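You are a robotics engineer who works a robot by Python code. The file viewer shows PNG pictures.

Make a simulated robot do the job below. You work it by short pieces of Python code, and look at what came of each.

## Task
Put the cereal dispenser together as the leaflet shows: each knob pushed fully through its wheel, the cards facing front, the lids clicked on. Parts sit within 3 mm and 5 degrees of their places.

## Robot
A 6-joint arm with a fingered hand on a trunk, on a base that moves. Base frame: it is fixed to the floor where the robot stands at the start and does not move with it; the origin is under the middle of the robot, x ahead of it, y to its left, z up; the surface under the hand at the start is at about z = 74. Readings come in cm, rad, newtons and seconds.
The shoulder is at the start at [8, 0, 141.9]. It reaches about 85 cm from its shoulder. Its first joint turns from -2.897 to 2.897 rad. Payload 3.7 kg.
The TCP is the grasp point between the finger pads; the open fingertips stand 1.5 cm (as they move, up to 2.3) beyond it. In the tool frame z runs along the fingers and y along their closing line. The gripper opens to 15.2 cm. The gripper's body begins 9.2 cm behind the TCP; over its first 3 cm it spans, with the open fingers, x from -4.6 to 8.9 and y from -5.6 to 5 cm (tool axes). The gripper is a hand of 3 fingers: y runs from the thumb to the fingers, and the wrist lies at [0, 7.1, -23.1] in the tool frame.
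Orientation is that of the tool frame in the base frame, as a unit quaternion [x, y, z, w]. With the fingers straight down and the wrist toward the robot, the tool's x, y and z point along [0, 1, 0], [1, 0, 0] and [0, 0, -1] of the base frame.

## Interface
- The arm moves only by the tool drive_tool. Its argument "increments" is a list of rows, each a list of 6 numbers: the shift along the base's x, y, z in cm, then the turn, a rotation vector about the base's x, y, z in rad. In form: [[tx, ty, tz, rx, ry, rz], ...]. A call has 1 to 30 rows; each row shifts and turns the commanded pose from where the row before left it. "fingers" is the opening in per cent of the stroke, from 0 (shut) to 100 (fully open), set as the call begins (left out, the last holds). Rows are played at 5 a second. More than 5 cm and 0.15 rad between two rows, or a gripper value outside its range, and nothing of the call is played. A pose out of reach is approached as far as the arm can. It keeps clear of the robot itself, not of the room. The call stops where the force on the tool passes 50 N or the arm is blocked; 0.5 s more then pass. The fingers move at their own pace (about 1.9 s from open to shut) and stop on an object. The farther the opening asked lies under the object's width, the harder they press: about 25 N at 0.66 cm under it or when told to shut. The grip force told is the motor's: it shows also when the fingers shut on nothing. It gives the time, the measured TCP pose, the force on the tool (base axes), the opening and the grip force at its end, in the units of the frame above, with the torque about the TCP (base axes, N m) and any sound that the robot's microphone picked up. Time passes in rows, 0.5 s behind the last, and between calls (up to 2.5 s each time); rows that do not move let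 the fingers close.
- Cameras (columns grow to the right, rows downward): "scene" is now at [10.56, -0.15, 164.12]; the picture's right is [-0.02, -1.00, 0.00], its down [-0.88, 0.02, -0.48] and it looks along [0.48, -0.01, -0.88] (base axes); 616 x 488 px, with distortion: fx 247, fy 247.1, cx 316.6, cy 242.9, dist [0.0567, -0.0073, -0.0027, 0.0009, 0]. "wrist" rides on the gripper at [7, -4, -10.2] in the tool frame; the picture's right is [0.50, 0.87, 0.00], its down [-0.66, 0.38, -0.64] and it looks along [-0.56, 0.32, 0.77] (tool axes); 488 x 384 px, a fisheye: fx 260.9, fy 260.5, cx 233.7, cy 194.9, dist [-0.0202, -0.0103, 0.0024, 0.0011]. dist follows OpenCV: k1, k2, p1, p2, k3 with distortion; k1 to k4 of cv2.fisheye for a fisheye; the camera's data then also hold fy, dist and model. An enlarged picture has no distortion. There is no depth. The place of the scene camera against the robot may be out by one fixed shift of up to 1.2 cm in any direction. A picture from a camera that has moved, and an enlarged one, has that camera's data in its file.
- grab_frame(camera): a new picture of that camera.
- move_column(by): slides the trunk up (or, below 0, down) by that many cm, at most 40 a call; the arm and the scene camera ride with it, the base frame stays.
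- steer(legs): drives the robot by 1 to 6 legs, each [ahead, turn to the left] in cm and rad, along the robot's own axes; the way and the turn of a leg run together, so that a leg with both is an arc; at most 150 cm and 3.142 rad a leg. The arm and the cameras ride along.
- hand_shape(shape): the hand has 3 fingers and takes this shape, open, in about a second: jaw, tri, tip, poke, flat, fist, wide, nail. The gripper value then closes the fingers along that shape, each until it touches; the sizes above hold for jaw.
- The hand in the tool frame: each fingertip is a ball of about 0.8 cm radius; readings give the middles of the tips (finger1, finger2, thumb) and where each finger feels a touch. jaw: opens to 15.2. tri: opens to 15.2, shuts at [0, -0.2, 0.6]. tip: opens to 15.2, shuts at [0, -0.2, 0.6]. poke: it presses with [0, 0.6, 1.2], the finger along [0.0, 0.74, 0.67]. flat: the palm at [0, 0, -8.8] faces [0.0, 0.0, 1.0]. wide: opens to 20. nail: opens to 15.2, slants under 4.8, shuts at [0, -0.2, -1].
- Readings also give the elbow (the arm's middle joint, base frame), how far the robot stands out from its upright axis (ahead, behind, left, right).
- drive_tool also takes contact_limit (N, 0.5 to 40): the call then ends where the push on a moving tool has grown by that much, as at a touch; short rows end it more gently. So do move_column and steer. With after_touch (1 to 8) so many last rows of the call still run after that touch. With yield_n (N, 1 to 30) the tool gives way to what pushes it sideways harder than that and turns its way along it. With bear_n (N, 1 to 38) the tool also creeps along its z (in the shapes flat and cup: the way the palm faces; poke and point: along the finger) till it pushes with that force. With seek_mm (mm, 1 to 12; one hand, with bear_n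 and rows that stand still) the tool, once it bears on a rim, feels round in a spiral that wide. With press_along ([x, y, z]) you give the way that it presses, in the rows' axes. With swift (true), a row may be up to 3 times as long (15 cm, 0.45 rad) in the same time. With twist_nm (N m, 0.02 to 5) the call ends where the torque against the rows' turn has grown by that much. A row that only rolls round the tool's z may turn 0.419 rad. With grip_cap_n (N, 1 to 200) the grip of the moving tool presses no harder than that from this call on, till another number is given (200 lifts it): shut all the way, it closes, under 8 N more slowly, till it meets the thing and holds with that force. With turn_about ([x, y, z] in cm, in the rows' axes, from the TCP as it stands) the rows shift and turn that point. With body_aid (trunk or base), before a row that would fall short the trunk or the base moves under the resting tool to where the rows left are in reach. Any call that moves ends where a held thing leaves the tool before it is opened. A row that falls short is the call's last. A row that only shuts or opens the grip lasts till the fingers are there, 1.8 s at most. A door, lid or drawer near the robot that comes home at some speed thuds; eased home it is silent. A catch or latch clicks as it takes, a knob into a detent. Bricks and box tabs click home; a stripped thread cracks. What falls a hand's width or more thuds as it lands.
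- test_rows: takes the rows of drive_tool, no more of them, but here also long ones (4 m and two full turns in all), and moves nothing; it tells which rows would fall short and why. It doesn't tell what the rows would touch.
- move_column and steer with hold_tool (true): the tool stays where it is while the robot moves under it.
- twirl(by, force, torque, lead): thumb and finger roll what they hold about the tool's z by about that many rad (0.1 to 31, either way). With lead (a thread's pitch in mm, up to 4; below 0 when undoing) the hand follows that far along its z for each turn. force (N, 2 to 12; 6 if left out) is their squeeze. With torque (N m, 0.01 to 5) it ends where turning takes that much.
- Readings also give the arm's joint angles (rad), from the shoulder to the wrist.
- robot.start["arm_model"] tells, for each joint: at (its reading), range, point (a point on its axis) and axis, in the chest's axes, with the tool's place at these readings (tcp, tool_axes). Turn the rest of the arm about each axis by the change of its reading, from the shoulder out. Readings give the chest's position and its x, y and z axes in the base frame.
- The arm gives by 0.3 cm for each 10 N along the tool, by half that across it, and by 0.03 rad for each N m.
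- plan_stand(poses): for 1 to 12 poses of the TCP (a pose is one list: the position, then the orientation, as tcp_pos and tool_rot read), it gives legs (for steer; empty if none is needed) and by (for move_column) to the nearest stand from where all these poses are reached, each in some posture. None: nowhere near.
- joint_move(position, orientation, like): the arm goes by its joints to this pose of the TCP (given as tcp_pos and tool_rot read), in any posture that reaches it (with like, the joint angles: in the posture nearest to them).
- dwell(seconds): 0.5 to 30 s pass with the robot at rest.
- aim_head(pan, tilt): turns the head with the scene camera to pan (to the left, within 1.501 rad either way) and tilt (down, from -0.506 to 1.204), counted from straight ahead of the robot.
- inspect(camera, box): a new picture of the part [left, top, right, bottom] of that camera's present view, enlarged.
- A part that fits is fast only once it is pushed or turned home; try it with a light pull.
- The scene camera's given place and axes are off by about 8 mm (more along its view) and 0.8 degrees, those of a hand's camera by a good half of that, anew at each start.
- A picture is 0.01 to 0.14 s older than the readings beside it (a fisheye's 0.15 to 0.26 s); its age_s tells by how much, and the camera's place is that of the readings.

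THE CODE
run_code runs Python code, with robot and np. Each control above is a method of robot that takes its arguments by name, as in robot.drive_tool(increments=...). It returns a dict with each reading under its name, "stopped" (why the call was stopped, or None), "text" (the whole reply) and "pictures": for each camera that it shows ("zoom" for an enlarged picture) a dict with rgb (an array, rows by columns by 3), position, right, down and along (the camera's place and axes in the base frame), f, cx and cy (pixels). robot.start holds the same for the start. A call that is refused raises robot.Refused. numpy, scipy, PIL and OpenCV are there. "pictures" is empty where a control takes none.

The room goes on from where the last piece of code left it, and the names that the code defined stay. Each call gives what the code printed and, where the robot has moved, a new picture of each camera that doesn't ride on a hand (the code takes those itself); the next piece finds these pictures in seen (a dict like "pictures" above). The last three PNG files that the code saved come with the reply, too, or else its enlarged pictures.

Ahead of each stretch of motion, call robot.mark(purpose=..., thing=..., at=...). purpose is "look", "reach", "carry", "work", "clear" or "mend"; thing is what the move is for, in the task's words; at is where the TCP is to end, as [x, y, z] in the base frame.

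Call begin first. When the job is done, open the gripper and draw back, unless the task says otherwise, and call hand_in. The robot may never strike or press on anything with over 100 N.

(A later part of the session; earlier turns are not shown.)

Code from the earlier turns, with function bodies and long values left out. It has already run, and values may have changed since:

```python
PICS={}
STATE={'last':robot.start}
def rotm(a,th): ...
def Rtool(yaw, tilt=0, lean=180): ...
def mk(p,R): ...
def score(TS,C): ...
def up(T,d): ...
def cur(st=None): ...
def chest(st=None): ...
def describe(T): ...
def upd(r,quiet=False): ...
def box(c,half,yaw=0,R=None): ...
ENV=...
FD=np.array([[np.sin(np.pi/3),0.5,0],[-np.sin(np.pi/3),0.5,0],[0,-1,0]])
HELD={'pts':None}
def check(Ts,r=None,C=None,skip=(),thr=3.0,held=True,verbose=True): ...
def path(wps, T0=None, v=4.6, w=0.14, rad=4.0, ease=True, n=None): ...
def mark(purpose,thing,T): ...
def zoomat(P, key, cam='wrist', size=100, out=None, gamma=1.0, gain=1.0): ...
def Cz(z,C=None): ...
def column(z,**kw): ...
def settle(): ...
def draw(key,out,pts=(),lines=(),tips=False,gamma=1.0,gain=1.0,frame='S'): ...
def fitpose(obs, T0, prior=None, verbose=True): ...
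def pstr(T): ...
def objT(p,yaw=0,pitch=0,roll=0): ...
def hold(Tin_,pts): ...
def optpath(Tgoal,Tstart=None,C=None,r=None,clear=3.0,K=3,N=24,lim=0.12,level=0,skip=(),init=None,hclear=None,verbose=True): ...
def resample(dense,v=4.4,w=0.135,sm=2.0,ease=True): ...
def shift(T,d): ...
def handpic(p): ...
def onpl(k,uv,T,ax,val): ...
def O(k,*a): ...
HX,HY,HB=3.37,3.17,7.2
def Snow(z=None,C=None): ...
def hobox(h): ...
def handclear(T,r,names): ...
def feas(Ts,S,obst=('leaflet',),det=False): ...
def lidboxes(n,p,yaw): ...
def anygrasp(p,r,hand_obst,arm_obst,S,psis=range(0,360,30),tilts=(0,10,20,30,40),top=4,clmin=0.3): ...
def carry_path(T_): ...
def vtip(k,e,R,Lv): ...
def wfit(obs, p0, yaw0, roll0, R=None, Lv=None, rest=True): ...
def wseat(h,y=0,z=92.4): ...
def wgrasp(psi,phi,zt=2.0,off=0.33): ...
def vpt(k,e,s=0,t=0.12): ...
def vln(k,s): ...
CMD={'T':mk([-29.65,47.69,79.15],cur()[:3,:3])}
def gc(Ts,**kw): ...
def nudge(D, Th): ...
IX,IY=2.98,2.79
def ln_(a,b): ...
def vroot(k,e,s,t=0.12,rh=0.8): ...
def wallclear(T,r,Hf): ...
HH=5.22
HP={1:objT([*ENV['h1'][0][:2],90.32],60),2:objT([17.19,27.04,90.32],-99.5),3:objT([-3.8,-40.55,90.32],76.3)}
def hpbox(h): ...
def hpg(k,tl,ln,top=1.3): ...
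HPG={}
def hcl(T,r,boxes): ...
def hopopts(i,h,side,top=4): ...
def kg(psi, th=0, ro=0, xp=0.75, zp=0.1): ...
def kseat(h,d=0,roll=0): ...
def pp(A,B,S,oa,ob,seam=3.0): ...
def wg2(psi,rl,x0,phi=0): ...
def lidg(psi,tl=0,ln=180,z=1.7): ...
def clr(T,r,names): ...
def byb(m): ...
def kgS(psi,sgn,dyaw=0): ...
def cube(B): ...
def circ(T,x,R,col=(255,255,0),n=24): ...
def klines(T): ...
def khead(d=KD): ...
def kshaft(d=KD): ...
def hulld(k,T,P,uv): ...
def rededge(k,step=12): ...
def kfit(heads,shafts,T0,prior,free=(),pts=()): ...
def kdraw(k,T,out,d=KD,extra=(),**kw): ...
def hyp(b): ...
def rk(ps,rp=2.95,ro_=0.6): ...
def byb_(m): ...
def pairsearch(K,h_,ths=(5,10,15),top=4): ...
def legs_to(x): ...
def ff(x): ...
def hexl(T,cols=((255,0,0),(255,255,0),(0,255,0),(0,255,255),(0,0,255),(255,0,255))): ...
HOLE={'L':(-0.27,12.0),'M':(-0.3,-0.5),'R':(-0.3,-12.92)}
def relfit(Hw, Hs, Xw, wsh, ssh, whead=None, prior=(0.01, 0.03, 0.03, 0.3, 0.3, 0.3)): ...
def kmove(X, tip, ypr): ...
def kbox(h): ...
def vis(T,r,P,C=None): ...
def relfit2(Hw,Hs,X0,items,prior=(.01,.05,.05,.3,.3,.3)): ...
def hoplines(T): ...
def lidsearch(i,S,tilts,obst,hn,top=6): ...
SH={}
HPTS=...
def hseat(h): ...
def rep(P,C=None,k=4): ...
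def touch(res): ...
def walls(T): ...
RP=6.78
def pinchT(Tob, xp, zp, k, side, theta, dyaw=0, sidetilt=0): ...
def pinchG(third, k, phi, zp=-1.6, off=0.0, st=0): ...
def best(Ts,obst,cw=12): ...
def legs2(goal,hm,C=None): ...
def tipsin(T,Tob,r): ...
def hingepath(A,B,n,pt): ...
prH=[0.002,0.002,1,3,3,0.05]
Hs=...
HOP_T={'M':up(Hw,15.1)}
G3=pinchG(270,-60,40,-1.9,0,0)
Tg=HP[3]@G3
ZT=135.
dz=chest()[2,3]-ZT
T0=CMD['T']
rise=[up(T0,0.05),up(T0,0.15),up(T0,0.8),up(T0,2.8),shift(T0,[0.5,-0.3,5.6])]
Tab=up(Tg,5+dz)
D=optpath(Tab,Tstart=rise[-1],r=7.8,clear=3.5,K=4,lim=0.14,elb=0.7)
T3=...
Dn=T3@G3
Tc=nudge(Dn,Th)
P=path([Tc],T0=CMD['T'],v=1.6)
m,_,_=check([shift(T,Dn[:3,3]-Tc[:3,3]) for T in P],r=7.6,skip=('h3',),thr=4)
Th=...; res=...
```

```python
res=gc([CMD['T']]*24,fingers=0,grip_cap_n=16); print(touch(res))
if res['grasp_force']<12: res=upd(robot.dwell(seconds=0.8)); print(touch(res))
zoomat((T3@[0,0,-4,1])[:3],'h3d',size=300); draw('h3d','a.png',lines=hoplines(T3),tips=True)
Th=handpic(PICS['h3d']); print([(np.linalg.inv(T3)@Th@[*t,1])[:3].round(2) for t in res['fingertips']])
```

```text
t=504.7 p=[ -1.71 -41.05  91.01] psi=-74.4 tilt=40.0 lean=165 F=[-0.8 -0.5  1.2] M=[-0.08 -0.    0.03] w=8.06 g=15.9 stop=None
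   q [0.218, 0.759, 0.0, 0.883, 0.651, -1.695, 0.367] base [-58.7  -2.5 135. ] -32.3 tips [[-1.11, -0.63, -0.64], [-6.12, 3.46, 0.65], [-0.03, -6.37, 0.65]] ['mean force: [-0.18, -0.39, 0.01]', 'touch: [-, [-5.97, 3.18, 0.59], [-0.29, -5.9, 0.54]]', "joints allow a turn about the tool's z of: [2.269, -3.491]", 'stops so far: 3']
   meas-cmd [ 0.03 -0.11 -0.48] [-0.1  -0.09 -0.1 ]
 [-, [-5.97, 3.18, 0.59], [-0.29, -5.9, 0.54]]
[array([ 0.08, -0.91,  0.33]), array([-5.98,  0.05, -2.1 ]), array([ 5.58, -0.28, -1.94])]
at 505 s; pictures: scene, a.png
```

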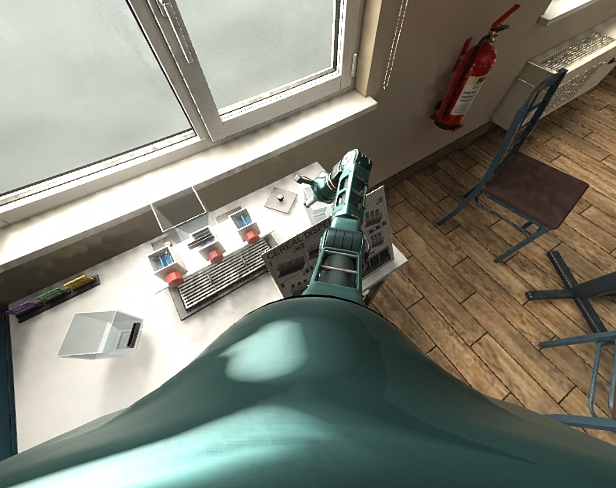

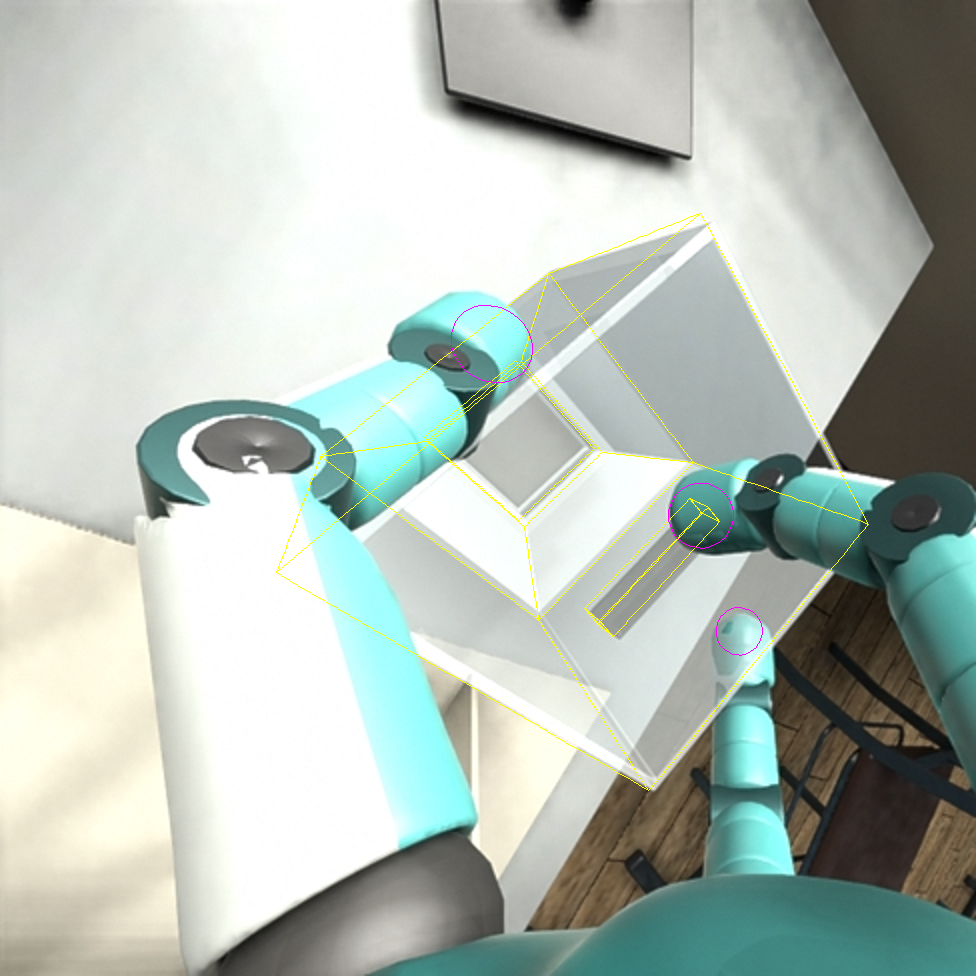

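```python
Gn=shift(np.linalg.inv(T3)@handpic(PICS['h3d']),[0.2,0,0]); hold(np.linalg.inv(Gn),HPTS); ENV.pop('h3')
SH['R']=shift(SH['R'],[0.07,0.16,0])
mark('carry','right hopper',hseat('R')@Gn)
z0=chest()[2,3]; res=column(147.6); CMD['T']=up(CMD['T'],147.6-z0); print(touch(res)); settle()
zoomat((cur()@HELD['T']@[0,0,-4,1])[:3],'h3e',size=300); draw('h3e','a.png',lines=hoplines(handpic(PICS['h3e'])@HELD['T']))
OFF=CMD['T'][:3,3]-handpic(PICS['h3e'])[:3,3]; print(OFF); CMD['T']=shift(CMD['T'],-OFF)
D=optpath(up(hseat('R')@Gn,2.4),Tstart=CMD['T'],r=6.8,clear=3.0,K=4,lim=0.13,level=5); P=resample(D,v=3.5,w=0.11); check(P,r=6.8,thr=6); rep(P,k=2)
```

```text
t=506.8 p=[ -1.56 -41.02 103.81] psi=-74.4 tilt=40.1 lean=165 F=[ 0.2 -0.6 -3.7] M=[ 0.04 -0.05  0.02] w=8.06 g=16.3 stop=None
   q [0.22, 0.761, 0.0, 0.873, 0.653, -1.688, 0.361] base [-58.7  -2.6 147.7] -32.3 tips [[-0.99, -0.6, -0.64], [-6.12, 3.46, 0.65], [-0.03, -6.37, 0.65]] ['touch: [-, [-5.89, 3.03, 0.64], [-0.35, -5.85, 0.52]]', 'stops so far: 3']
 [-, [-5.89, 3.03, 0.64], [-0.35, -5.85, 0.52]]
[-0.171  0.222  0.4  ]
n=14 min margin 0.32 at 0 q=[ 0.188  0.725  0.     0.972  0.653 -1.684  0.476] maxjump 0.19 end q=[-0.648  0.601  0.     1.525 -0.304 -1.545  2.418] clear: {'HR*': (1.21, 'held', 13), 'KR*': (3.59, 'held', 13), 'TM*': (1.96, 'held', 13), 'TM': (4.72, 'fing1', 13), 'CM*': (3.84, 'held', 13)}
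length 28.4
   p=[ -0.97 -40.17 104.27] psi=-77.9 tilt=39.8 lean=162 0.32 obj tilt 0 [ -3.3 -39.7  87.4]
   p=[  0.43 -36.58 106.28] psi=-90.0 tilt=39.8 lean=149 0.37 obj tilt 0 [ -1.8 -35.7  89.4]
   p=[  1.21 -32.67 108.67] psi=-102.1 tilt=39.8 lean=137 0.42 obj tilt 0 [ -0.7 -31.3  91.8]
   p=[  1.56 -28.6  111.37] psi=-114.2 tilt=39.8 lean=125 0.43 obj tilt 0 [ -0.1 -26.9  94.5]
   p=[  1.47 -24.4  113.49] psi=-126.4 tilt=39.8 lean=113 0.43 obj tilt 0 [  0.3 -22.4  96.6]
   p=[  0.93 -19.88 114.11] psi=-138.6 tilt=39.7 lean=101 0.43 obj tilt 0 [  0.2 -17.6  97.3]
   p=[  0.12 -15.87 112.84] psi=-148.9 tilt=39.9 lean=91 0.45 obj tilt 0 [ -0.2 -13.6  96. ]
   p=[ -0.06 -15.16 112.41] psi=-150.7 tilt=40.0 lean=89 0.46 obj tilt 0 [ -0.3 -12.9  95.5]
at 507 s; pictures: scene, a.png
```

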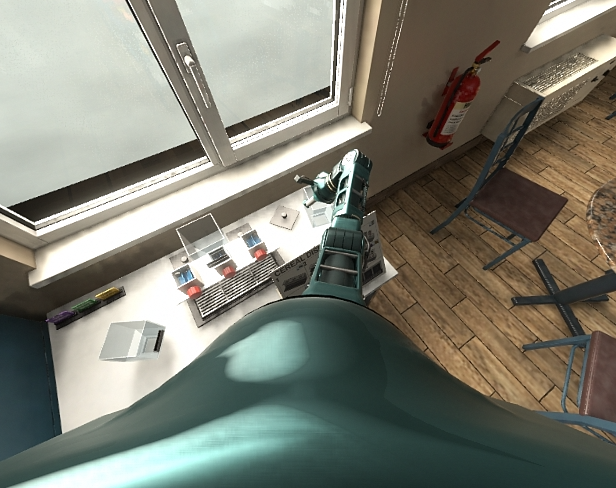

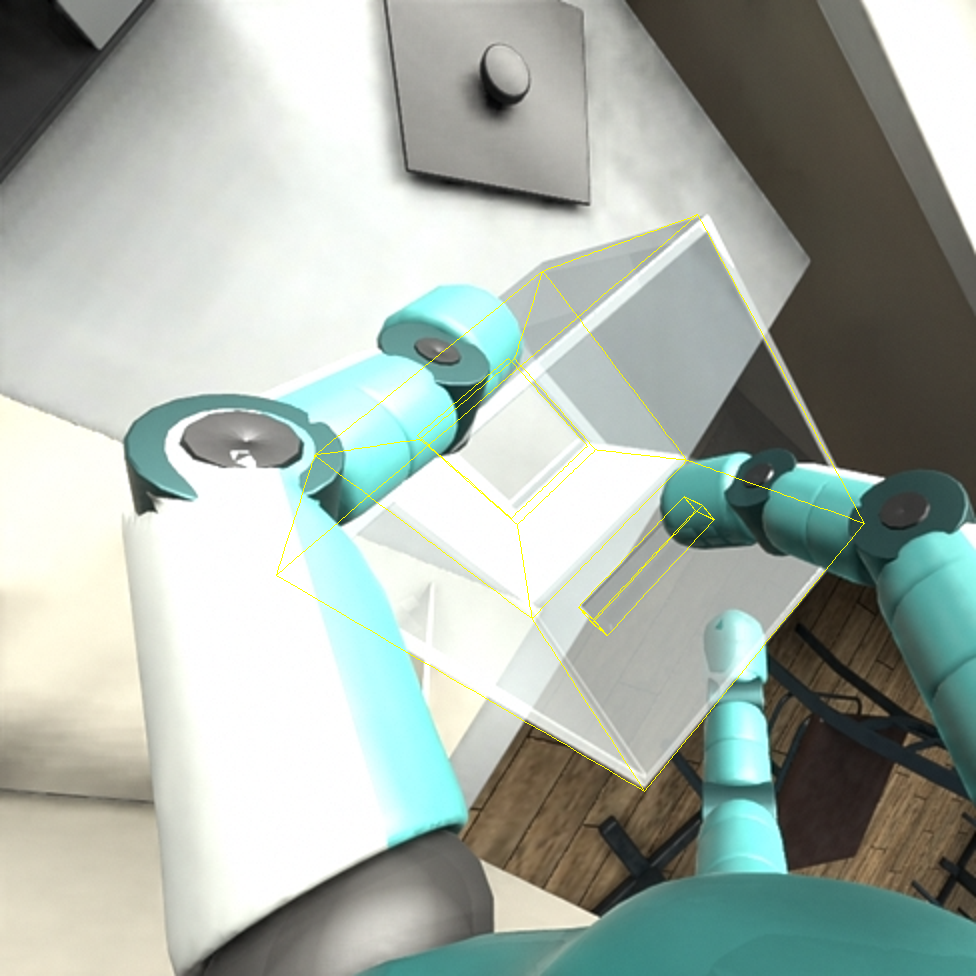

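```python
Th=handpic(PICS['h3e'])
TE=fitpose(O('h3e',((708,214),[HH,-HH,0]),((643,786),[-HH,HH,0]),((541,262),[HH,-HH,-11.5]),((833,456),ln_([HH,-HH,0],[-HH,-HH,0])),((820,573),ln_([-HH,-HH,0],[-HH,HH,0])),((402,647),ln_([-HH,HH,0],[HH,HH,0])),((340,534),ln_([HH,-HH,0],[HH,HH,0]))),Th@HELD['T'],[0.05,0.05,0.05,1,1,1])
Gn=np.linalg.inv(TE)@Th; hold(np.linalg.inv(Gn),HPTS); print(describe(Gn),[(Gn@[*t,1])[:3].round(2) for t in STATE['last']['fingertips']])
draw('h3e','c.png',lines=hoplines(TE))
D=optpath(up(hseat('R')@Gn,2.4),Tstart=CMD['T'],r=6.8,clear=3.0,K=4,lim=0.13,level=5); P=resample(D,v=3.5,w=0.11); m,_,o=check(P,r=6.8,thr=6)
tl=max(np.degrees(np.arccos(min(1,(T@HELD['T'])[2,2]))) for T in P); print(tl)
if m>0.12 and tl<6 and min(v[0] for v in o.values())>1.0:
    res=gc(P,hold=2); print(touch(res))
    zoomat([*HOLE['R'],95],'r1',size=130,out='a.png',gamma=1.8)
    zoomat([*HOLE['R'],96],'r2',cam='scene',size=44,out='b.png',gamma=1.8)
```

```text
fit p=[ -3.81 -40.98 103.03] yaw=75.93 pitch=-2.22 roll=-0.41 res [0.7, 2.5, 1.2, 2.5, 1.2, 0.1, 1.3] sd deg [0.33 0.4  0.26] cm [0.03 0.02 0.04]
p=[ 0.39 -2.22  0.59] psi=-149.5 tilt=39.7 lean=87 [array([ 0.41, -0.92,  0.35]), array([-5.76,  0.15, -1.93]), array([ 5.79, -0.2 , -2.19])]
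n=14 min margin 0.32 at 0 q=[ 0.187  0.723  0.     0.978  0.639 -1.688  0.477] maxjump 0.19 end q=[-0.646  0.627  0.     1.484 -0.297 -1.564  2.416] clear: {'HR*': (1.21, 'held', 13), 'KR*': (3.59, 'held', 13), 'TM*': (1.96, 'held', 13), 'TM': (4.61, 'fing2', 13), 'CM*': (3.84, 'held', 13)}
1.2890769427768252
t=511.0 p=[  0.04 -14.74 112.46] psi=-150.0 tilt=40.3 lean=87 F=[-0.6  1.1 -2.4] M=[-0.03 -0.04  0.  ] w=7.99 g=15.6 stop=None
   q [-0.653, 0.621, 0.0, 1.492, -0.305, -1.564, 2.417] base [-58.7  -2.6 147.7] -32.3 tips [[-0.99, -0.6, -0.64], [-6.12, 3.46, 0.65], [-0.03, -6.37, 0.65]] ['mean force: [0.17, 0.2, -2.56]', 'touch: [-, [-5.91, 3.18, 0.56], [-0.34, -5.84, 0.49]]', "joints allow a turn about the tool's z of: [0.524, -0.873]", 'stops so far: 3']
   meas-cmd [-0.01  0.35  0.11] [-0.53 -0.24  0.17]
 [-, [-5.91, 3.18, 0.56], [-0.34, -5.84, 0.49]]
at 511 s; pictures: scene, c.png, a.png, b.png
```

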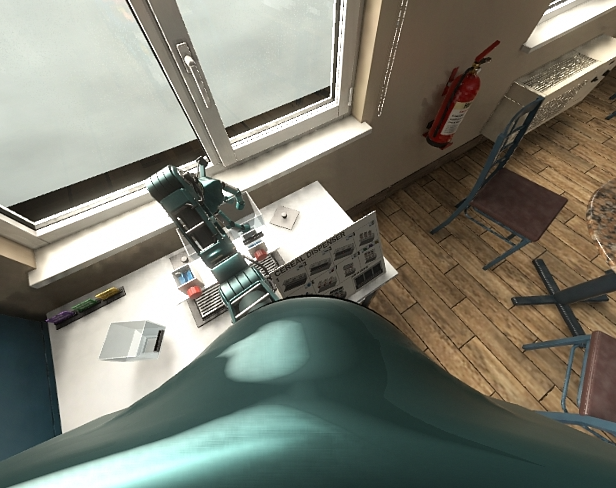

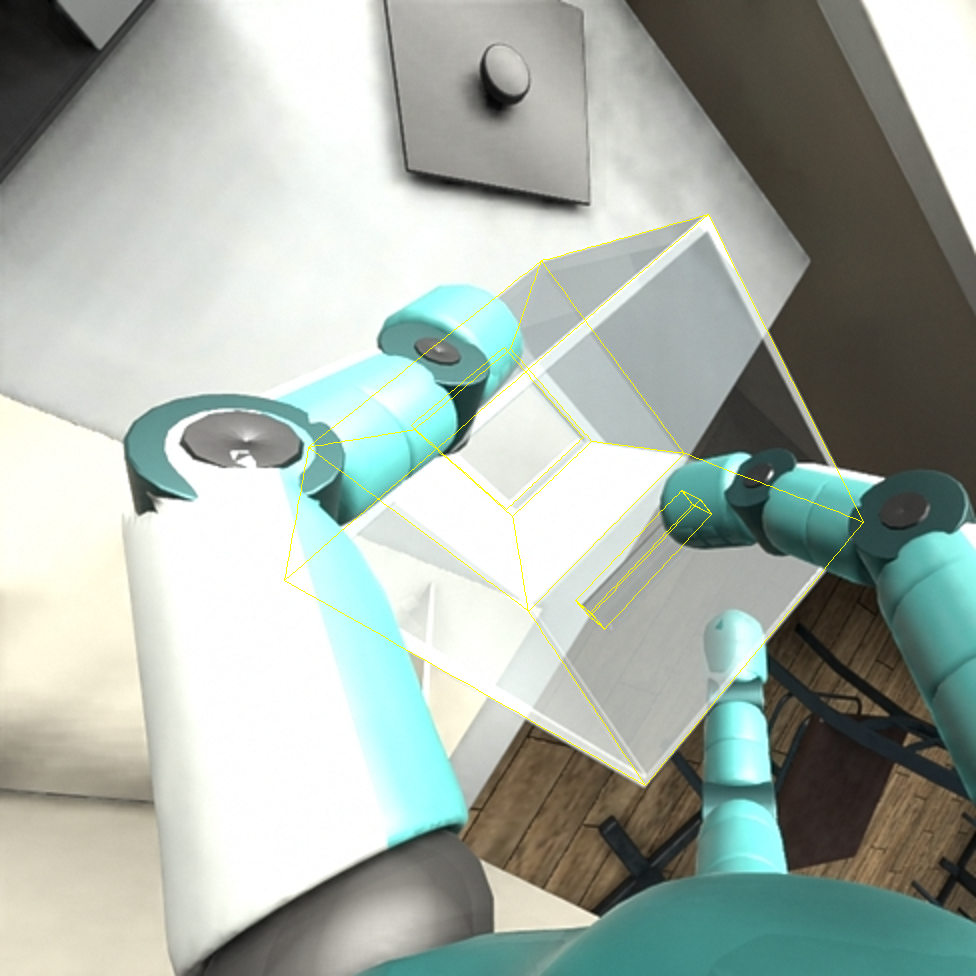

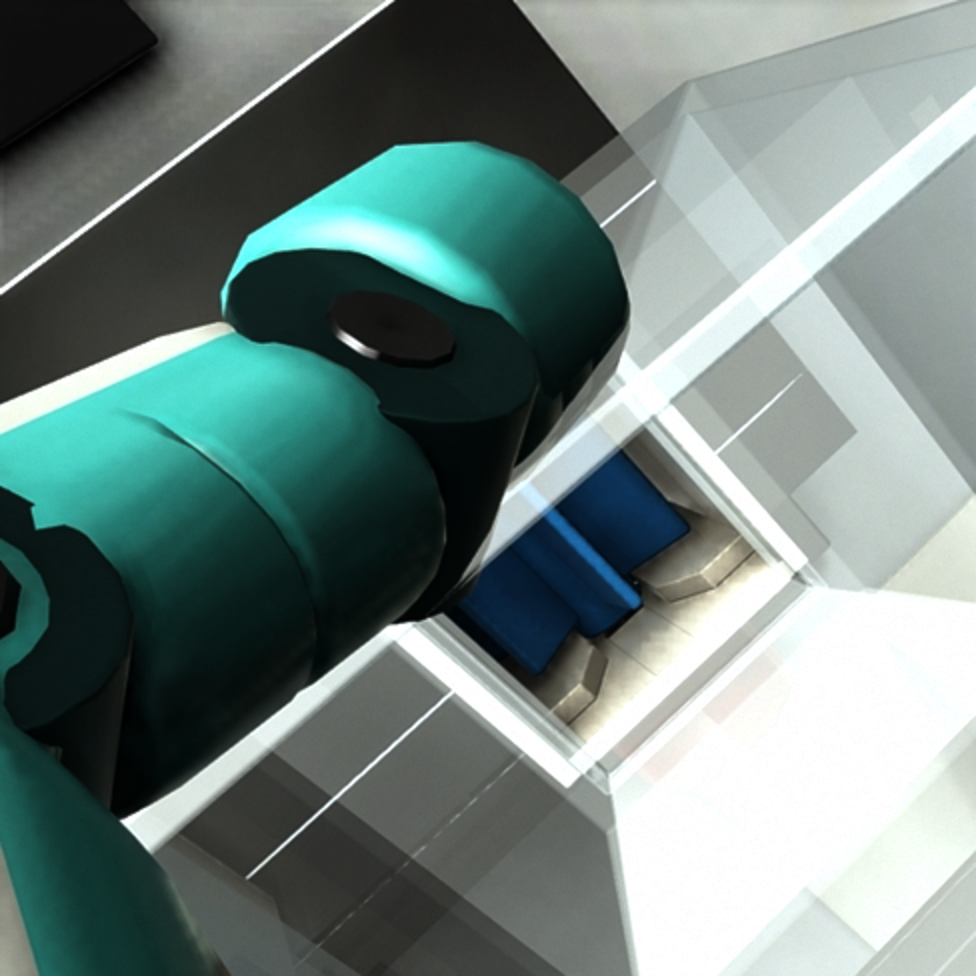

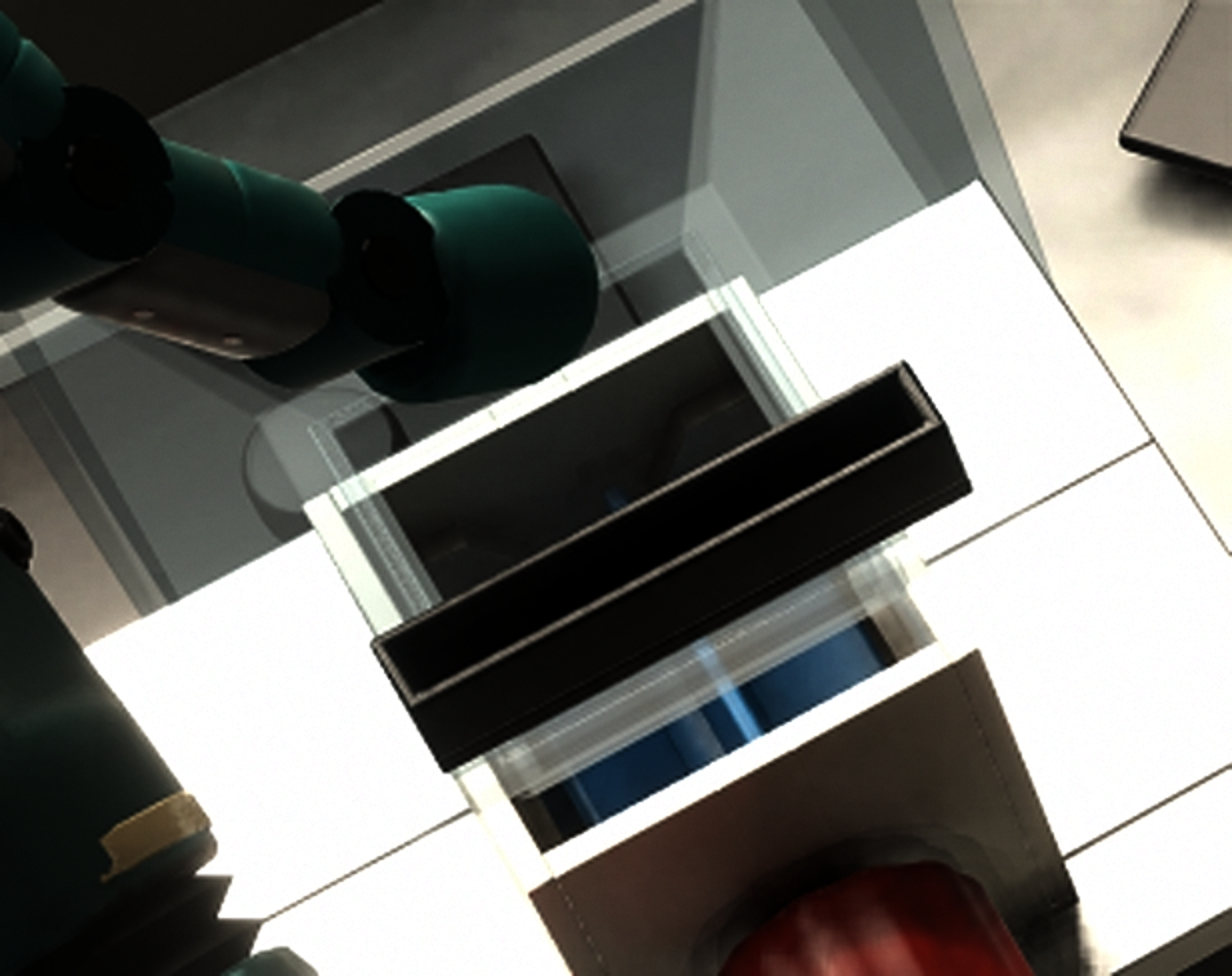

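```python
HsR=fitpose(O('r2',((744,277),[HX,-HY,0]),((302,503),[HX,HY,0]),((979,648),[-HX,-HY,0]),((527,892),[-HX,HY,0]),((543,853),[-IX,IY,0]),((343,511),[IX,IY,0])),SH['R'],prH)
zoomat([*HOLE['R'],95],'r3',size=70,out='a.png',gamma=2.0)
zoomat((cur()@HELD['T']@[0,0,-4,1])[:3],'r4',size=280); draw('r4','b.png',lines=hoplines(handpic(PICS['r4'])@HELD['T']),gamma=1.3)
print(pstr(handpic(PICS['r4'])@HELD['T']))
for nm,uv in (('flange R',(712,182)),('flange L',(255,408)),('neck R',(690,228)),('neck L',(310,425)),('inner R',(684,255)),('inner L',(335,430))): print(nm,onpl('r2',uv,HsR,2,2.6),onpl('r2',uv,HsR,2,2.9))
for nm,uv in (('holder R back',(904,361)),('holder R front',(943,420)),('holder L back',(373,643)),('holder L front',(413,708))): print(nm,onpl('r2',uv,HsR,2,10.3))
```

```text
fit p=[ -0.21 -12.73  94.32] yaw=-0.64 pitch=-0.05 roll=-0.02 res [1.3, 1.5, 1.5, 1.5, 0.9, 0.5] sd deg [0.11 0.11 0.15] cm [0.03 0.01 0.05]
p=[ -0.44 -12.65 111.79] yaw=-0.44 pitch=-0.31 roll=-0.32
flange R [ 3.09 -3.23  2.6 ] [ 2.87 -3.2   2.9 ]
flange L [3.2  3.12 2.6 ] [2.99 3.12 2.9 ]
neck R [ 2.61 -2.68  2.6 ] [ 2.4  -2.65  2.9 ]
neck L [2.59 2.64 2.6 ] [2.38 2.65 2.9 ]
inner R [ 2.28 -2.43  2.6 ] [ 2.07 -2.41  2.9 ]
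inner L [2.35 2.41 2.6 ] [2.14 2.41 2.9 ]
holder R back [-5.76 -3.24 10.3 ]
holder R front [-6.7  -3.26 10.3 ]
holder L back [-5.8   3.37 10.3 ]
holder L front [-6.79  3.35 10.3 ]
at 511 s; pictures: a.png, b.png
```

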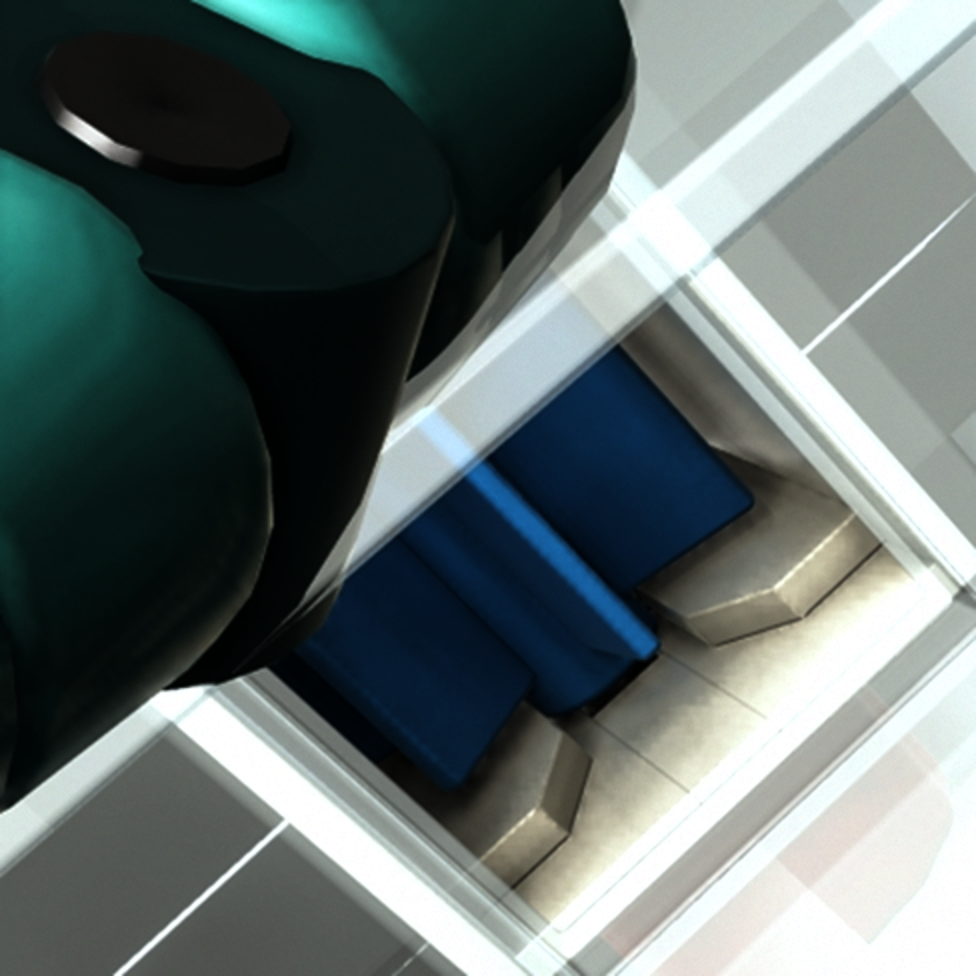

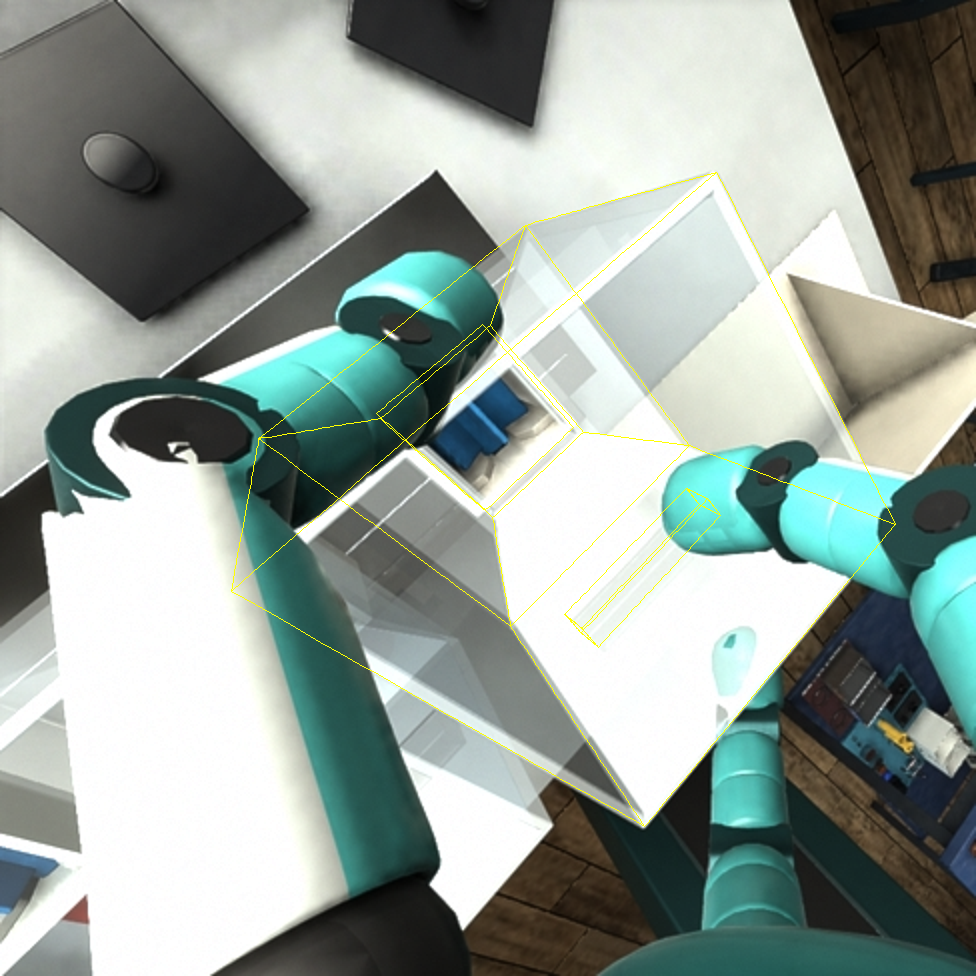

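```python
T0=CMD['T']; Ta=shift(T0,[0.06,0.02,0]); z1=cur()[2,3]
P=[up(Ta,-d) for d in (0.4,0.9,1.3,1.7,2.1,2.45,2.8,3.1,3.4)]
mark('carry','right hopper',up(Ta,-2.4))
res=gc(P,contact_limit=6); print('down',z1-cur()[2,3],touch(res))
zoomat([*HOLE['R'],95],'r5',cam='scene',size=40,out='b.png',gamma=1.8)
zoomat([*HOLE['R'],95],'r6',size=70,out='a.png',gamma=2.0)
```

```text
t=513.1 p=[  0.21 -14.99 109.91] psi=-150.1 tilt=40.0 lean=87 F=[-0.6 -0.6 -1.4] M=[-0.02 -0.06 -0.03] w=7.99 g=15.4 stop=stopped in row 8: the force on the tool changed by as much as was asked; the commanded pose now lies on the row's line, as far along as the tool got
   q [-0.651, 0.6, 0.0, 1.438, -0.304, -1.492, 2.438] base [-58.7  -2.6 147.7] -32.3 tips [[-0.99, -0.6, -0.64], [-6.12, 3.46, 0.65], [-0.03, -6.37, 0.65]] ['touch: [-, [-5.96, 3.14, 0.51], [-0.38, -5.95, 0.45]]', "joints allow a turn about the tool's z of: [0.524, -1.222]", 'stops so far: 3', "stopped in row 8: the force on the tool changed by as much as was asked; the commanded pose now lies on the row's line, as far along as the tool got"]
   meas-cmd [0.1  0.08 0.96] [-0.27 -0.25  0.07]
down 2.549999999999997  [-, [-5.96, 3.14, 0.51], [-0.38, -5.95, 0.45]]
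at 513 s; pictures: scene, b.png, a.png
```

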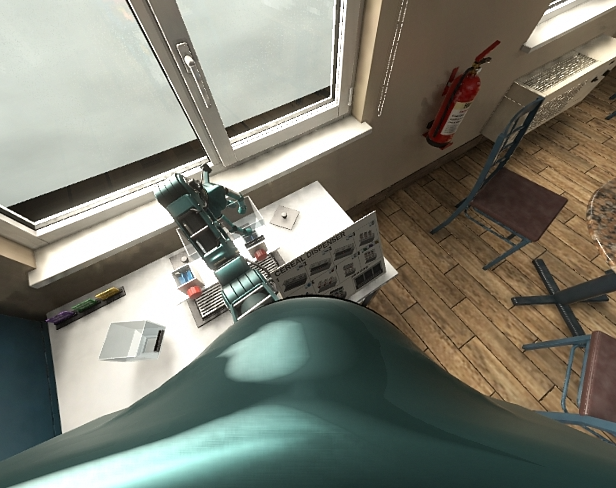

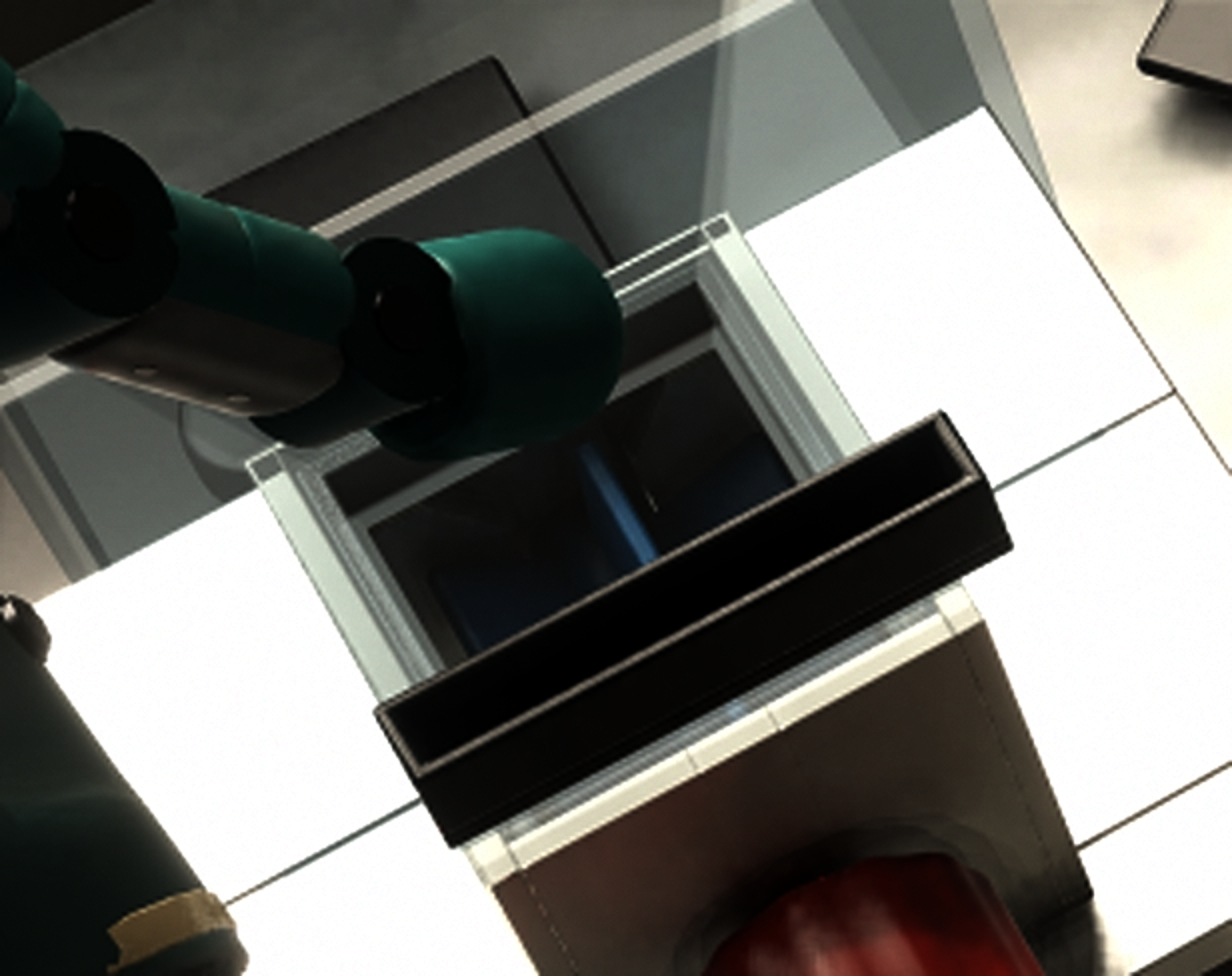

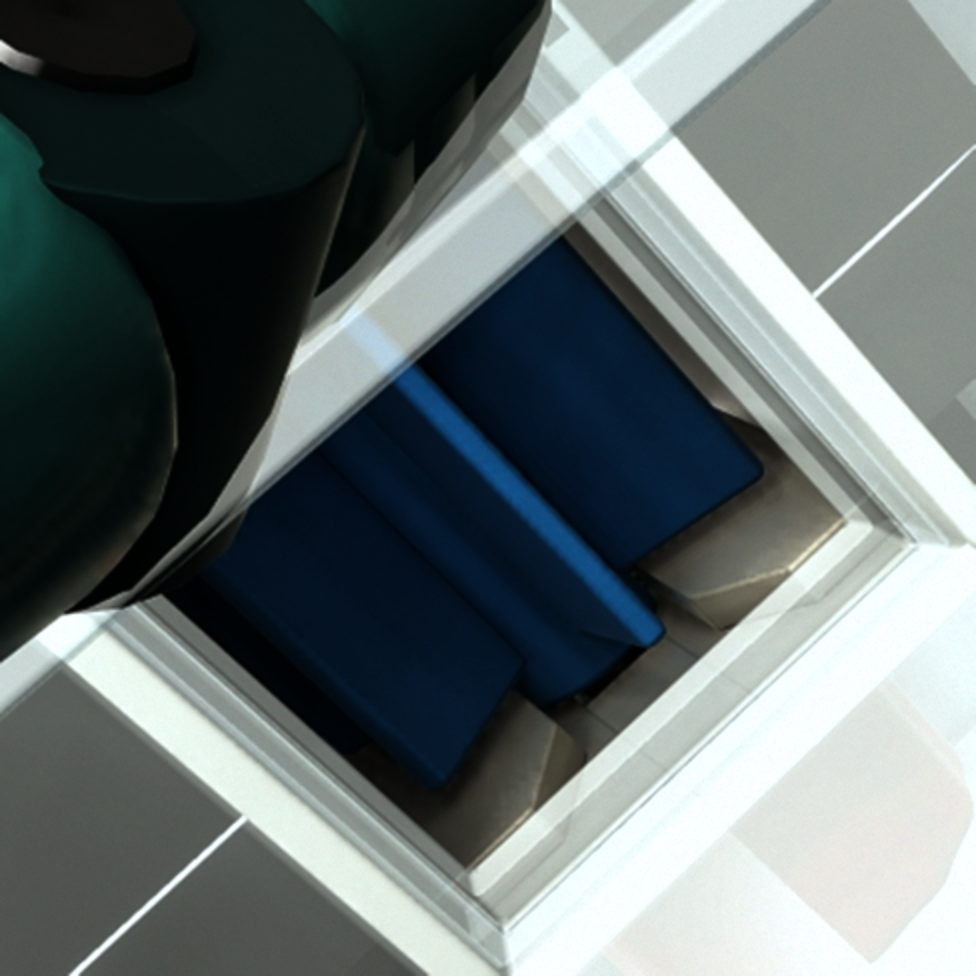

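```python
HELD['pts']=None
HOP_T['R']=up(shift(HsR,[-0.1,-0.15,0]),15.1); HOP_T['L']=up(shift(SH['L'],[0.05,0.1,0]),15.1)
def addhop(h):
    T=HOP_T[h]; ENV['T'+h]=box((T@[0,0,-5.8,1])[:3],[5.25,5.25,5.8],R=T[:3,:3]); ENV['C'+h]=box((T@[-5.75,0,-8.1,1])[:3],[0.55,3.4,0.85],R=T[:3,:3])
addhop('R')
RC=4.2
def cardG(phi,third=0,k=-60,d=0.65):
    # card frame: origin top-edge middle, x away from the robot, z up
    R=Rtool(third+k,phi,180); i={180:2,-60:0,60:1}[k]
    return mk(np.array([0,0,-d])+R@(FD[i]*RC/2-[0,0,0.6]),R)
CD={'y':objT([19.1,42.0,79.22]),'g':objT([19.1,49.7,79.22]),'p':objT([19.1,57.4,79.22])}; DEST={'y':'L','p':'M','g':'R'}
def cseat(h,lean=5): return HOP_T[h]@mk([-5.79,0,-8.75],np.eye(3))@mk([0,0,0],rotm(np.array([0,1.,0]),-np.radians(lean)))@mk([0,0,4.8],np.eye(3))
bs=np.arange(18,46,4.); hs=np.arange(-45,46,15.); zs3=np.r_[np.arange(100,145,4.),147.6]
SG=np.array([[-58.3,b,h] for b in bs for h in hs]); S=np.array([[*s,z] for s in SG for z in zs3])
def mar(Ts,obst):
    m,c,q=feas(Ts,S,obst=obst,det=True); return np.minimum(m,c/12).reshape(len(SG),-1),q.reshape(len(SG),-1,7)
TLb=hpbox('L')
for nm,G in (('B84',cardG(84)),('B70',cardG(70)),('B68k60',cardG(66,0,60)),('A30',cardG(30,180,60))):
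    res_=[];qq=[]
    for c in 'ygp':
        T=CD[c]@G; a=mar([T,up(T,3)],['table','fridge',TLb]); res_.append(a[0]); qq.append(a[1])
        T=cseat(DEST[c])@G; a=mar([T,up(T,3)],['leaflet','fridge',TLb,'TM']); res_.append(a[0]); qq.append(a[1])
    A_=np.array(res_); free=A_.max(2).min(0); one=A_.min(0).max(1); i=free.argmax(); i1=one.argmax()
    print(nm,'best with column',free[i].round(2),SG[i,1:],[(round(float(a[i].max()),2),float(zs3[a[i].argmax()]),round(float(q[i,a[i].argmax(),6]),1)) for a,q in zip(A_,qq)],'\n    one height',one[i1].round(2),SG[i1,1:],zs3[A_.min(0)[i1].argmax()])
    print('    by b',free.reshape(len(bs),-1).max(1).round(2), 'hand',round(handclear(CD['p']@G,4.6,['table','fridge','sill']),1),round(handclear(cseat('R')@G,4.6,['leaflet']),1))
```

```text
B84 best with column 0.26 [22.  0.] [(0.4, 116.0, 0.6), (0.42, 140.0, 0.1), (0.35, 112.0, 0.9), (0.26, 144.0, -0.4), (0.31, 104.0, 1.1), (0.4, 147.6, -0.3)] 
    one height 0.1 [30. 45.] 116.0
    by b [0.22 0.26 0.25 0.24 0.22 0.16 0.1 ] hand 2.8 1.7
B70 best with column 0.23 [22. 15.] [(0.61, 112.0, 0.9), (0.45, 147.6, 0.2), (0.52, 108.0, 1.0), (0.23, 147.6, -0.3), (0.38, 100.0, 1.2), (0.25, 147.6, -0.0)] 
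    one height -0.06 [ 42. -45.] 120.0
    by b [0.21 0.23 0.23 0.21 0.18 0.11 0.03] hand 3.5 4.3
B68k60 best with column 0.34 [38.  0.] [(0.61, 112.0, -0.6), (0.61, 147.6, -1.3), (0.49, 108.0, -0.5), (0.82, 132.0, -1.7), (0.34, 100.0, -0.5), (0.84, 144.0, -1.6)] 
    one height 0.06 [42. 45.] 116.0
    by b [-0.55 -0.31 -0.08  0.13  0.32  0.34  0.34] hand 1.0 -0.3
A30 best with column 0.22 [26. 15.] [(0.59, 108.0, 2.1), (0.41, 147.6, 1.5), (0.5, 104.0, 2.2), (0.22, 144.0, 1.1), (0.28, 100.0, 2.3), (0.27, 147.6, 1.3)] 
    one height 0.01 [ 38. -15.] 120.0
    by b [-0.06  0.12  0.22  0.22  0.2   0.15 -0.11] hand 0.3 2.7
at 513 s; pictures: none, as the robot has not moved
```

```python
bs=np.arange(22,39,4.); hs=np.arange(-15,76,15.); zs3=np.r_[np.arange(96,147,2.),147.6]
SG=np.array([[-58.3,b,h] for b in bs for h in hs]); S=np.array([[*s,z] for s in SG for z in zs3])
print('headings',hs,'b',bs)
for phi in (84,90):
    G=cardG(phi); res_=[]
    for c in 'ygp':
        T=CD[c]@G; res_.append(mar([T,up(T,3),shift(T,[-4,0,0])],['table','fridge',TLb])[0])
        T=cseat(DEST[c])@G; res_.append(mar([T,up(T,3),shift(T,[-4,0,0])],['leaflet','fridge',TLb,'TM'])[0])
    A_=np.array(res_); one=A_.min(0)
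    print(phi,'one height\n',one.max(1).reshape(len(bs),-1).round(2),'\n',zs3[one.argmax(1)].reshape(len(bs),-1))
    print(' free\n',A_.max(2).min(0).reshape(len(bs),-1).round(2))
    i=one.max(1).argmax(); print(SG[i],zs3[one[i].argmax()],A_[:,i,one[i].argmax()].round(2))
# hopper 1 to L
out=[]
cands={key:v[0] for key,v in HPG.items() if key[0] in (1,5,9) and key[1]<=20}
for third in (90,270):
    for k in (-60,60,180): cands[('pin',third,k)]=pinchG(third,k,40,-1.9)
for key,G in cands.items():
    if handclear(hseat('L')@G,8,['TM'])<0.8: continue
    a,qa=mar([HP[1]@G,up(HP[1]@G,5)],['fridge','TM']); b,qb=mar([hseat('L')@G,up(hseat('L')@G,2.5)],['TM'])
    m=np.minimum(a,b); m[np.abs(qa[...,6]-qb[...,6])>2.8]=-9; mm=m.max(1).reshape(len(bs),-1)
    out.append((round(float(mm[1:4,2:5].min()),2),key,mm[2].round(2).tolist(),float(qa[2*len(hs)+3,-1,6].round(1)),float(qb[2*len(hs)+3,-1,6].round(1))))
for o in sorted(out,key=lambda o:-o[0])[:8]: print(o)
```

```text
headings [-15.   0.  15.  30.  45.  60.  75.] b [22. 26. 30. 34. 38.]
84 one height
 [[-0.13 -0.1  -0.04  0.02  0.03  0.04  0.02]
 [-0.04  0.01  0.    0.01  0.03  0.05  0.07]
 [ 0.01  0.    0.01  0.02  0.06  0.01 -0.15]
 [ 0.01  0.01  0.03  0.02 -0.18 -0.36 -0.51]
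 [ 0.03  0.01 -0.15 -0.36 -0.56 -0.73 -0.88]] 
 [[106. 114. 114. 114. 112. 110. 108.]
 [114. 116. 116. 116. 116. 112. 110.]
 [116. 118. 120. 118. 118. 112. 112.]
 [120. 120. 120. 112. 112. 112. 112.]
 [120. 118. 112. 112. 112. 112. 112.]]
 free
 [[ 0.16  0.18  0.22  0.22  0.19  0.11  0.07]
 [ 0.22  0.19  0.18  0.15  0.14  0.1   0.08]
 [ 0.18  0.14  0.13  0.09  0.08  0.01 -0.15]
 [ 0.13  0.09  0.06  0.02 -0.18 -0.36 -0.51]
 [ 0.06  0.02 -0.15 -0.36 -0.56 -0.73 -0.88]]
[-58.3  26.   75. ] 110.0 [0.23 0.11 0.25 0.08 0.07 0.08]
90 one height
 [[-0.15 -0.11 -0.05  0.03  0.04  0.04 -0.01]
 [-0.05  0.02  0.07  0.07  0.08  0.09  0.03]
 [ 0.07  0.06  0.05  0.06  0.09  0.03 -0.12]
 [ 0.05  0.05  0.06  0.03 -0.16 -0.34 -0.49]
 [ 0.06  0.05 -0.13 -0.34 -0.54 -0.72 -0.86]] 
 [[112. 112. 112. 112. 112. 110. 108.]
 [112. 114. 114. 114. 114. 112. 110.]
 [114. 116. 116. 116. 116. 110. 110.]
 [116. 118. 118. 112. 110. 110. 110.]
 [118. 114. 110. 110. 110. 110. 110.]]
 free
 [[ 0.09  0.14  0.16  0.16  0.15  0.12  0.06]
 [ 0.16  0.2   0.18  0.16  0.16  0.15  0.12]
 [ 0.18  0.14  0.13  0.11  0.1   0.03 -0.12]
 [ 0.14  0.11  0.08  0.04 -0.16 -0.34 -0.49]
 [ 0.08  0.05 -0.13 -0.34 -0.54 -0.72 -0.86]]
[-58.3  30.   45. ] 116.0 [0.31 0.2  0.25 0.09 0.1  0.12]
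(0.47, ('pin', 270, -60), [0.47, 0.47, 0.5, 0.53, 0.58, 0.63, 0.54], 1.3, 2.1)
(0.34, ('pin', 270, 180), [0.33, 0.37, 0.41, 0.43, 0.45, 0.45, 0.37], -1.7, -1.8)
(0.01, (9, 20, 120), [0.01, 0.0, 0.02, 0.05, 0.06, 0.1, 0.07], 0.5, 1.3)
(-0.02, (5, 20, 90), [-0.0, -0.0, 0.0, 0.01, -0.01, -0.03, -0.06], 2.4, -3.0)
(-0.04, (5, 20, 60), [-0.03, -0.01, -0.01, -0.01, -0.03, -0.05, -0.1], 2.6, -3.0)
(-0.04, (9, 20, 90), [-0.04, -0.04, -0.02, 0.01, 0.02, -0.01, -0.14], 0.6, 1.3)
(-0.06, (5, 20, 120), [-0.04, -0.04, -0.04, -0.05, -0.05, -0.07, -0.09], 2.2, -3.0)
(-0.09, (9, 10, 120), [-0.05, -0.06, -0.07, -0.06, -0.03, -0.05, -0.17], 0.5, 1.3)
at 513 s; pictures: none, as the robot has not moved
```

```python
zz=np.r_[np.arange(128,147,2.),147.6]
for phi in (36,40):
    G=pinchG(270,-60,phi,-1.9)
    m,c,q=feas([up(HP[1]@G,5),HP[1]@G],Snow(zz),obst=['leaflet','TM','fridge'],det=True); print(phi,'pick',m.round(2),q[-1].round(2))
    m,c,q=feas([up(hseat('L')@G,2.5),hseat('L')@G],Snow(zz),obst=['leaflet','TM'],det=True); print(phi,'place',m.round(2),q[-1].round(2))
zoomat((HP[1]@[0,0,-6,1])[:3],'h1b',cam='scene',size=100); draw('h1b','a.png',lines=hoplines(HP[1]))
```

```text
36 pick [ 0.57  0.5   0.44  0.36  0.28  0.19  0.1   0.   -0.1  -0.21 -0.3 ] [-1.44  0.87  0.    0.24 -0.19 -0.49  2.39]
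36 place [0.11 0.14 0.17 0.2  0.2  0.17 0.15 0.13 0.1  0.07 0.05] [-1.1   0.81  0.    1.05 -0.48 -1.45  2.95]
40 pick [ 0.57  0.51  0.44  0.36  0.27  0.19  0.09 -0.01 -0.11 -0.22 -0.31] [-1.47  0.86  0.    0.24 -0.36 -0.48  2.52]
40 place [0.13 0.15 0.18 0.22 0.2  0.18 0.15 0.12 0.09 0.06 0.03] [-1.13  0.84  0.    0.96 -0.55 -1.43  2.97]
at 513 s; pictures: a.png
```

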